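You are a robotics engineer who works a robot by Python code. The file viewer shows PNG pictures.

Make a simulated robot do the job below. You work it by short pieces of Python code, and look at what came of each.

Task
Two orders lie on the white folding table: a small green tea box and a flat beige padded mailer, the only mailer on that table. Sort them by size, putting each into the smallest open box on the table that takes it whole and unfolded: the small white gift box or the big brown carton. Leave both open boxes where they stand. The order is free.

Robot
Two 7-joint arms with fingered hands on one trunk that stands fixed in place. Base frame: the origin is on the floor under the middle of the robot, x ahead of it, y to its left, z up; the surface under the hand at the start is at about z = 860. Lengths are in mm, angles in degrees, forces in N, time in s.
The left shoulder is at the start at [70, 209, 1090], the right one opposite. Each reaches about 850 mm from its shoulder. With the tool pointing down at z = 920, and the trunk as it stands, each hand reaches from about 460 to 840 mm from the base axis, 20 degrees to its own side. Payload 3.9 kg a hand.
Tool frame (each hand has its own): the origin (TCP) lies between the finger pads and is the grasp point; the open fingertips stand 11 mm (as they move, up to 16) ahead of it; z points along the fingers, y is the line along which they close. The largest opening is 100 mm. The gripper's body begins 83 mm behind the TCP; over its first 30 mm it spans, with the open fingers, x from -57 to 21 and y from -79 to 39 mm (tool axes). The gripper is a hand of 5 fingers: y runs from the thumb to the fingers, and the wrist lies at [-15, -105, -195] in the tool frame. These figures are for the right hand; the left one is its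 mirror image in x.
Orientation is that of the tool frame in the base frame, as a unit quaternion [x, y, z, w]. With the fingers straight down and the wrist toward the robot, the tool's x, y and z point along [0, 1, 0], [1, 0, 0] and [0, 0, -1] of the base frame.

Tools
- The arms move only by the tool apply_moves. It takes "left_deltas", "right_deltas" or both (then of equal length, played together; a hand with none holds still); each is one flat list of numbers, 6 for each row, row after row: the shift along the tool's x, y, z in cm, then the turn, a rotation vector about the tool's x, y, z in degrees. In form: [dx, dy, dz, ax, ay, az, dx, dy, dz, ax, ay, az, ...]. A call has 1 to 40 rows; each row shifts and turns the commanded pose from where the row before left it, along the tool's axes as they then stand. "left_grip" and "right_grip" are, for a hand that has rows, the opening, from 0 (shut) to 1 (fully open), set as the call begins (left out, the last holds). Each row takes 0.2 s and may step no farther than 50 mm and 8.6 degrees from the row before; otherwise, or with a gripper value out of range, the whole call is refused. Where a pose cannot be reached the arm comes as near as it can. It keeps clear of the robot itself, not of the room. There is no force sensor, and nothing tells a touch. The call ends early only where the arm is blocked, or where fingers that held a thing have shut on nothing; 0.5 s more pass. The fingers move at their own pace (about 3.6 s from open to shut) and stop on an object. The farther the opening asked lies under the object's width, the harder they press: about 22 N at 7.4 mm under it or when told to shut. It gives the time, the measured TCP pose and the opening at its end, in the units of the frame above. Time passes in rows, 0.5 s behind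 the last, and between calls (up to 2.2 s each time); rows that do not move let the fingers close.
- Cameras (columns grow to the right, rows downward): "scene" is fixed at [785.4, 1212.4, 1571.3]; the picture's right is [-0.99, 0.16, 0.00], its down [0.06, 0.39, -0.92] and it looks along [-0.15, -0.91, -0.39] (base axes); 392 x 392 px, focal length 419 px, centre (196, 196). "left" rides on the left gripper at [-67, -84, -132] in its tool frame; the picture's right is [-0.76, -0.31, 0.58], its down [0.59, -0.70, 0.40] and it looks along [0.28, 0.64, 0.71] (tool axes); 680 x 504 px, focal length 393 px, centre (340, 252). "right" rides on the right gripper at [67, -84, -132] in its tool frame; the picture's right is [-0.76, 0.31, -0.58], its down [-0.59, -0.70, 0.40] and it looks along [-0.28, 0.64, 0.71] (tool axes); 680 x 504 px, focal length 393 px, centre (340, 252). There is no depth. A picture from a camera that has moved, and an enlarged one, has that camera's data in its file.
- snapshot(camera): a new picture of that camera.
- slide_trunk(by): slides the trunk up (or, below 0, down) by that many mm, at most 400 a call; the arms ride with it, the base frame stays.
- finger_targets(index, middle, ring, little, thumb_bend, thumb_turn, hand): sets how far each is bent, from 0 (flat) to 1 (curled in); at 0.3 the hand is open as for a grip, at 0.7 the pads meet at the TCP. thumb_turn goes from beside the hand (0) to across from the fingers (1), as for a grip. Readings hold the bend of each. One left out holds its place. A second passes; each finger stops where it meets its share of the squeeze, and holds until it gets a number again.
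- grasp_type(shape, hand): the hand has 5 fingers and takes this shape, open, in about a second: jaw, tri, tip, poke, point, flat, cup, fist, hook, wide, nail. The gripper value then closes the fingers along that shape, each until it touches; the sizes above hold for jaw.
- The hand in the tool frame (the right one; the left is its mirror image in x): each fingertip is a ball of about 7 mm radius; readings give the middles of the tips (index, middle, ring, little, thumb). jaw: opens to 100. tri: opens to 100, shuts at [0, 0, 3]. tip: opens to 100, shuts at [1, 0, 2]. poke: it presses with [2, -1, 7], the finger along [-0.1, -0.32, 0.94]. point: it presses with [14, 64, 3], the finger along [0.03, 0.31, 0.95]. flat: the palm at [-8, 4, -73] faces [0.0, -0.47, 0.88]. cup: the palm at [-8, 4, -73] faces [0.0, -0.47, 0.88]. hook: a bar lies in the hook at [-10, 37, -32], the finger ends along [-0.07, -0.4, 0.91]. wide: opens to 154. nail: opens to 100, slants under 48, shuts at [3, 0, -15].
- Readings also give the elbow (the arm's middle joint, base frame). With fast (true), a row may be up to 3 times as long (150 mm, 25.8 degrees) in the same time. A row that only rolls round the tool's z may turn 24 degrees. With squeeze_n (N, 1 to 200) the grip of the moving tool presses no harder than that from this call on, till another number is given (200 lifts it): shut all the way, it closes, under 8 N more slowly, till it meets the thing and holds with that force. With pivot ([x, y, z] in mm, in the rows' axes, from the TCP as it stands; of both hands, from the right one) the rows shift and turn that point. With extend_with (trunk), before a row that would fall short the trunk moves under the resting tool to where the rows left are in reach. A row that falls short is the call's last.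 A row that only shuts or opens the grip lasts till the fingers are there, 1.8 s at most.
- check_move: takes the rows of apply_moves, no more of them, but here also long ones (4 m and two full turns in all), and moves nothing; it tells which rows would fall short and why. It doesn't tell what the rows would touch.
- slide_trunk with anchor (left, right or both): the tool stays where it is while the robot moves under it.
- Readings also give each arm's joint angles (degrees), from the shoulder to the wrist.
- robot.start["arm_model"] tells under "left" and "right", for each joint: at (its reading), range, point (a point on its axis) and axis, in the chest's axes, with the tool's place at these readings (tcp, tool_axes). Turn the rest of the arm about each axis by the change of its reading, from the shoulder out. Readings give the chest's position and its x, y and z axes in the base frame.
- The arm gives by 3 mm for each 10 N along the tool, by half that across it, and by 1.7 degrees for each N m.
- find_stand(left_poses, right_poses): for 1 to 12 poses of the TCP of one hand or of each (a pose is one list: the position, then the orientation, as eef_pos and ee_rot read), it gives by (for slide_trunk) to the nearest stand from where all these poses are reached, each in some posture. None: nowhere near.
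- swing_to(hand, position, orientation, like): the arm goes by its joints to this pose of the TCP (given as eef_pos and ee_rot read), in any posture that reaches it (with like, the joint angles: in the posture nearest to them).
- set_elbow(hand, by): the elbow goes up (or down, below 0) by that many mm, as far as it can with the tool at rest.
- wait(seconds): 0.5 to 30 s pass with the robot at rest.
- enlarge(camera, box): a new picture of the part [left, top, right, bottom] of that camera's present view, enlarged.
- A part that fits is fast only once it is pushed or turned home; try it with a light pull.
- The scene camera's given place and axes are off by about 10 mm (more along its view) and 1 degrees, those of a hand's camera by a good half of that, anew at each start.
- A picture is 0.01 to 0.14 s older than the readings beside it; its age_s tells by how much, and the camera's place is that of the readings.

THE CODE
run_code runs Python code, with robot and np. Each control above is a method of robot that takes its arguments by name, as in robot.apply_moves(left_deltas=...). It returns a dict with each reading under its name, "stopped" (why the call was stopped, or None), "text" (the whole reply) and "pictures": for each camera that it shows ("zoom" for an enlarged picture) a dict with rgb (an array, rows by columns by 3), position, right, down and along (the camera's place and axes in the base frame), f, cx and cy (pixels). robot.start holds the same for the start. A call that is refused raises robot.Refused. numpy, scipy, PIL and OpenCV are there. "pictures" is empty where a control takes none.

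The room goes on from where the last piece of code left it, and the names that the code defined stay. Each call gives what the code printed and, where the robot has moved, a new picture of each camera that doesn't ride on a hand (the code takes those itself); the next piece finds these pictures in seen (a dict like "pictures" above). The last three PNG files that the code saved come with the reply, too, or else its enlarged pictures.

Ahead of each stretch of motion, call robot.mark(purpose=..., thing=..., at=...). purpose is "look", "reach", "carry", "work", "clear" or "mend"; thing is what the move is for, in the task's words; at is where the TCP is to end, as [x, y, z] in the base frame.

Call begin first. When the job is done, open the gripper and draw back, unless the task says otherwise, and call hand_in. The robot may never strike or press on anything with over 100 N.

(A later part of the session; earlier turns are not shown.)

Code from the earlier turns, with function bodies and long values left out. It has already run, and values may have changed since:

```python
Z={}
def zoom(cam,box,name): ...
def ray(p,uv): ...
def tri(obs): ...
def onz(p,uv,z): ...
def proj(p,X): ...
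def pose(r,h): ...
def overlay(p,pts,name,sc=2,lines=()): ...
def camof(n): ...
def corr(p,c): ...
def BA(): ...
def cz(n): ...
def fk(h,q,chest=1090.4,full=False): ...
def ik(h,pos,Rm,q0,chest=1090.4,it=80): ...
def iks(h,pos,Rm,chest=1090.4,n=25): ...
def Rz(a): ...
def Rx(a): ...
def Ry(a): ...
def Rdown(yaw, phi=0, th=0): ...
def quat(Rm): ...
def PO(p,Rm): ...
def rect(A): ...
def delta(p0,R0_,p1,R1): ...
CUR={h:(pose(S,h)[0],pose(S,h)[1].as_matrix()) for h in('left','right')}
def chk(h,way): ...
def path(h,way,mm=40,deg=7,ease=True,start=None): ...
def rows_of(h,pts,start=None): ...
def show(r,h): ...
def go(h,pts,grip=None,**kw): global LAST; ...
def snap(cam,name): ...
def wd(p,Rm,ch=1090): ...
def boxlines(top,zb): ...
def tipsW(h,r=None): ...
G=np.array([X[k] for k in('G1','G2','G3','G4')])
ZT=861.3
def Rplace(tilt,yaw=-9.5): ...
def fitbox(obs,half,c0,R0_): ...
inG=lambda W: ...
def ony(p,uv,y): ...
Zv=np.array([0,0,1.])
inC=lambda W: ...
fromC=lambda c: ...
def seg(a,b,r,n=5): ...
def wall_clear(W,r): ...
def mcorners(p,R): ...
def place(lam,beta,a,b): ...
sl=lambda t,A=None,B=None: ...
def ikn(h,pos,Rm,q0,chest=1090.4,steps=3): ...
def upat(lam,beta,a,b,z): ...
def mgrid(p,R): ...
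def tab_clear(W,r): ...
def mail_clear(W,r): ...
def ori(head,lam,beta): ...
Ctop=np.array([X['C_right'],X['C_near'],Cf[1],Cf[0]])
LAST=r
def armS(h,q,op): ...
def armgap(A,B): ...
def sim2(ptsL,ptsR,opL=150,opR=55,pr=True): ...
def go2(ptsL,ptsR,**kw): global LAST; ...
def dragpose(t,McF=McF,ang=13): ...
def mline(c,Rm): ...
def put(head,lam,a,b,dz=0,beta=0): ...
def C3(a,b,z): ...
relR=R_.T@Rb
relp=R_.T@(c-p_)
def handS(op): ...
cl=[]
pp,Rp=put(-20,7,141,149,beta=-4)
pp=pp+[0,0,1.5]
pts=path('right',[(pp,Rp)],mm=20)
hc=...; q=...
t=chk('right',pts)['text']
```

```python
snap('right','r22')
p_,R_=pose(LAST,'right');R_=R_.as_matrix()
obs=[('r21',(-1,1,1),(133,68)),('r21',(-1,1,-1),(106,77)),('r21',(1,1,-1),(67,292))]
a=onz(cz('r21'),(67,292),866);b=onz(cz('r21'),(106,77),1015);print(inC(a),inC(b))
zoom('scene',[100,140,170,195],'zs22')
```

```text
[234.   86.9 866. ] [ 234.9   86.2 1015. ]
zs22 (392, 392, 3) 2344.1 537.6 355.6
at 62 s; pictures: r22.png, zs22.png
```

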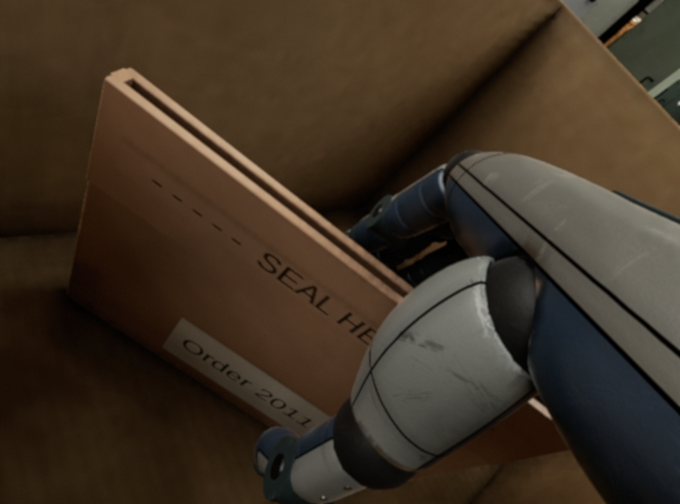

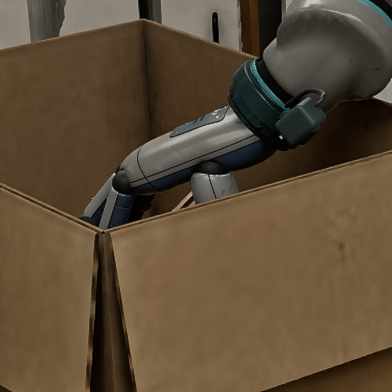

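```python
p0,R0r=CUR['right'];hd=np.array([np.cos(np.radians(-20)),np.sin(np.radians(-20)),0])
pts=[(p0-hd*bk+Zv*up,R0r) for bk,up in((4,9),(16,18),(28,21),(38,22),(45,22),(48,23),(50,27),(52,36),(54,52),(56,75),(58,105),(60,135),(61,150))]
q=np.array(LAST['right_joint angles']);cl=[]
for p1,R1 in pts:
    q,e=ikn('right',p1,R1,q,steps=0);A=armS('right',q,80)
    cl.append((round(wall_clear(A[:-15,:3],A[:-15,3]).min()),round(wall_clear(A[-15:,:3],A[-15:,3]).min())))
t=chk('right',pts)['text'];print(cl,t)
if t.startswith('every') and min(c[0] for c in cl)>=9:
    r=go('right',pts)
    snap('right','r23');zoom('scene',[55,90,210,245],'zs23');overlay(cz('zs23'),[],'zs23',2,boxlines(Ctop,ZT)[::3])
```

```text
[(19, 9), (19, 17), (18, 21), (15, 23), (12, 24), (10, 25), (11, 29), (15, 37), (26, 52), (44, 73), (46, 99), (50, 122), (53, 135)] every row is in reach
right fingertips at the last pose, as now bent (base frame): [[786.0, -253.0, 1132.0], [781.0, -269.0, 1130.0], [777.0, -285.0, 1132.0], [769.0, -301.0, 1147.0], [694.0, -233.0, 1121.0]]
t 65.0 stopped None pos [ 738.4 -246.6 1131.1] err [-0.3  0.   1.5] [ 0.1 -0.   0.1]
 width 79.7 bend [0.38, 0.38, 0.38, 0.38, 0.38, 0.99] tips [[6.8, 47.4, 3.2], [-11.7, 47.0, 4.2], [-26.9, 47.3, -0.1], [-42.9, 46.5, -17.3], [0.1, -48.2, 3.6]] 
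 q [107.6, 32.6, 99.7, 54.5, 41.0, 91.7, -168.6] elbow [318.5, -340.3, 1169.5] chest [-0.1, -0.1, 1088.5]
zs23 (392, 392, 3) 1058.6 356.6 268.1
at 65 s; pictures: scene, r23.png, zs23.png
```

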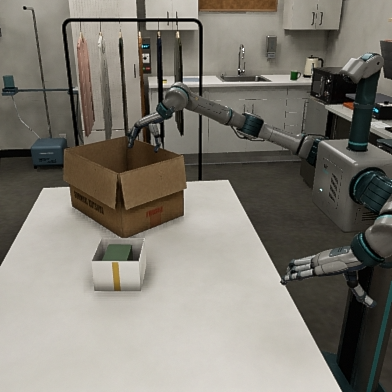

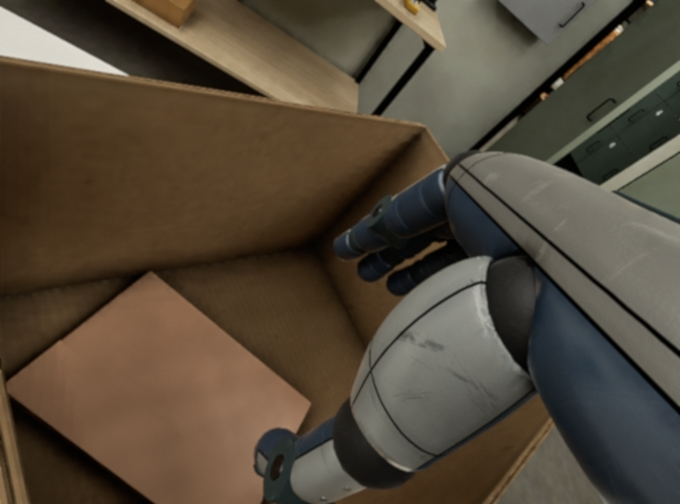

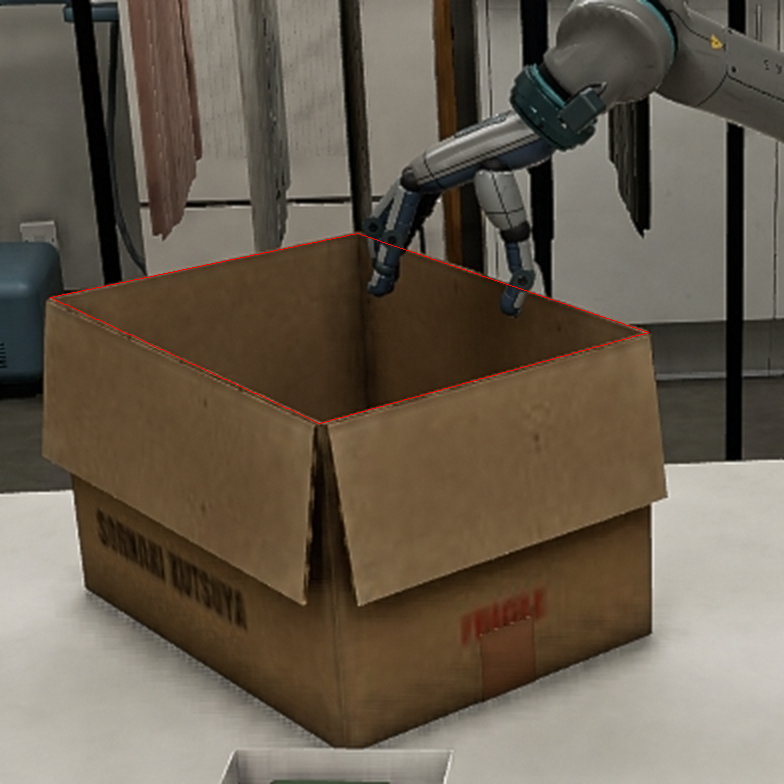

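```python
snap('right','r24')
K=np.array([inC(onz(cz('r23'),uv,877)) for uv in((151,271),(311,403),(6,383))]);print(K,np.linalg.norm(K[0]-K[1]),np.linalg.norm(K[0]-K[2]))
for z in(877,900,920,940):
    k=inC(onz(cz('r23'),(6,383),z));print(k,np.linalg.norm(k-K[0]))
print('change',np.abs(Z['r24']['rgb'][260:500,:330].astype(float)-Z['r23']['rgb'][260:500,:330]).mean())
p0,R0r=CUR['right']
pts=path('right',[([690,-243,1195],Rdown(-16,14)),([560,-240,1250],Rdown(-8,28))])
t=chk('right',pts)['text'];print(t)
if t.startswith('every'):
    robot.mark(purpose='clear',thing='beige padded mailer',at=[560,-240,1250])
    r=go('right',pts,grip=1.0)
    zoom('scene',[45,85,255,305],'zs25');overlay(cz('zs25'),[],'zs25',2,boxlines(Ctop,ZT)[::3]+boxlines(G,ZT)[::3]);snap('right','r25')
```

```text
[[270.6 135.8 877. ]
 [ 83.4 247.  877. ]
 [197.   10.4 877. ]] 217.69814232839477 145.388238055526
[197.   10.4 877. ] 145.388238055526
[190.    9.6 900. ] 151.51579631769536
[183.9   8.9 920. ] 159.6262257437779
[177.8   8.2 940. ] 169.94069452398935
change 1.8828030303030303
every row is in reach
right fingertips at the last pose, as now bent (base frame): [[603.0, -240.0, 1269.0], [601.0, -257.0, 1268.0], [597.0, -272.0, 1272.0], [587.0, -287.0, 1287.0], [519.0, -234.0, 1225.0]]
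t 67.0 stopped None pos [ 560.8 -241.6 1249.6] err [ 0.8 -1.6 -0.4] [ 0.1  0.3 -0.1]
 width 99.6 bend [0.3, 0.3, 0.3, 0.3, 0.28, 0.98] tips [[6.6, 55.4, -0.3], [-10.5, 57.1, 4.5], [-27.0, 57.4, -0.6], [-42.5, 54.3, -20.9], [0.7, -57.7, 2.9]] 
 q [121.1, 61.9, 103.5, 107.8, 33.6, 101.6, -161.4] elbow [204.4, -449.9, 1179.3] chest [-0.1, -0.1, 1089.0]
zs25 (392, 392, 3) 745.8 278.0 197.8
at 67 s; pictures: scene, r24.png, zs25.png, r25.png
```

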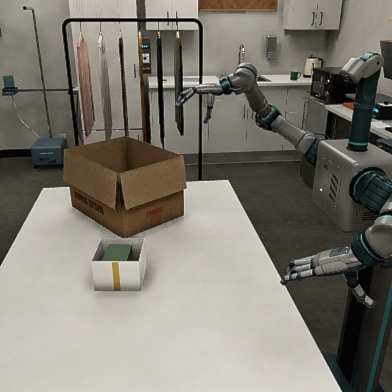

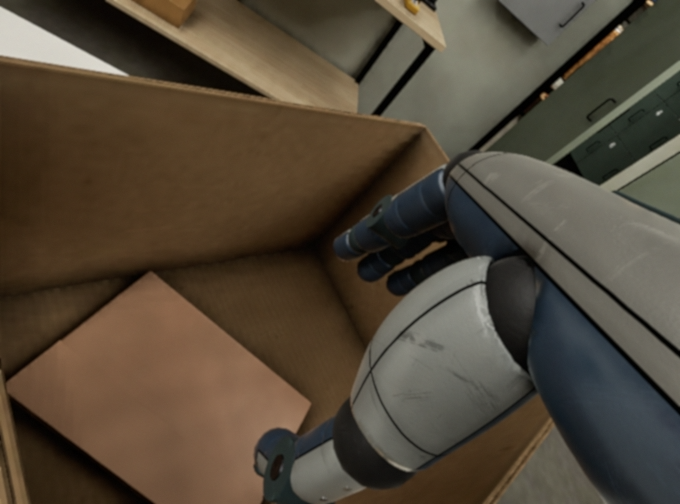

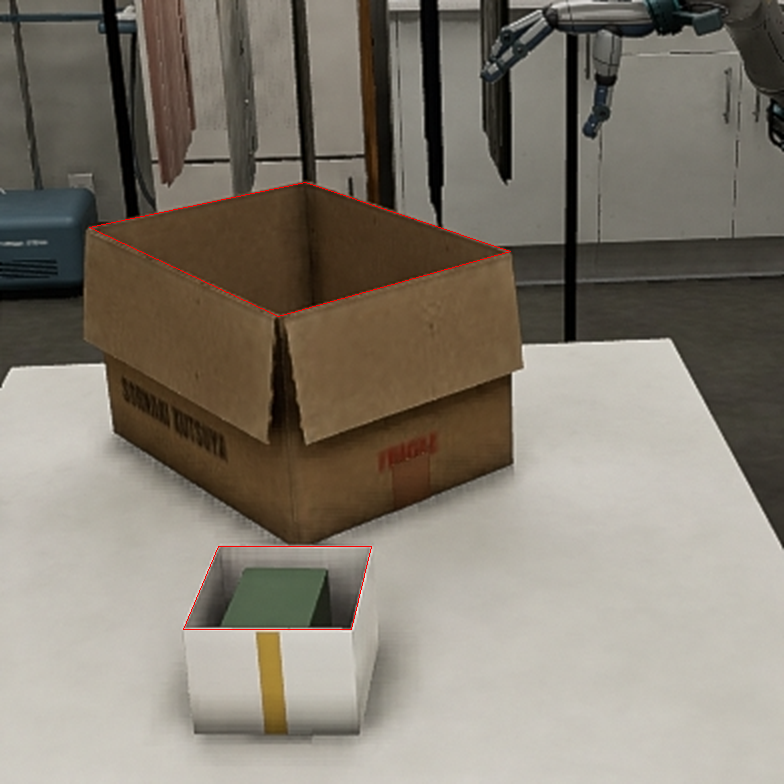

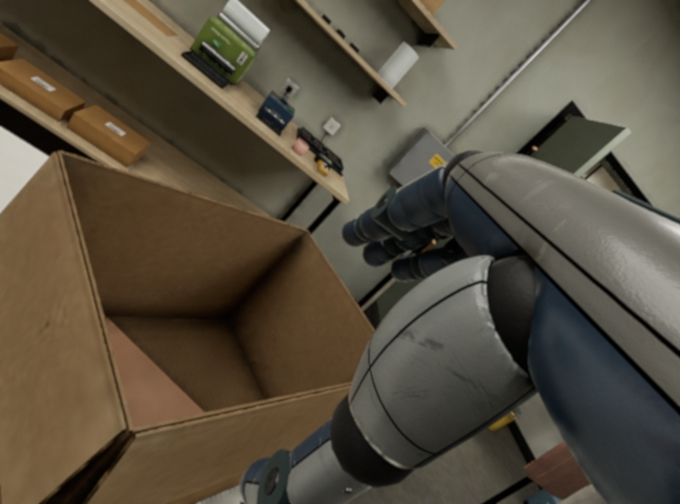

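Request:
hand_in()

```text
Handed in.
```

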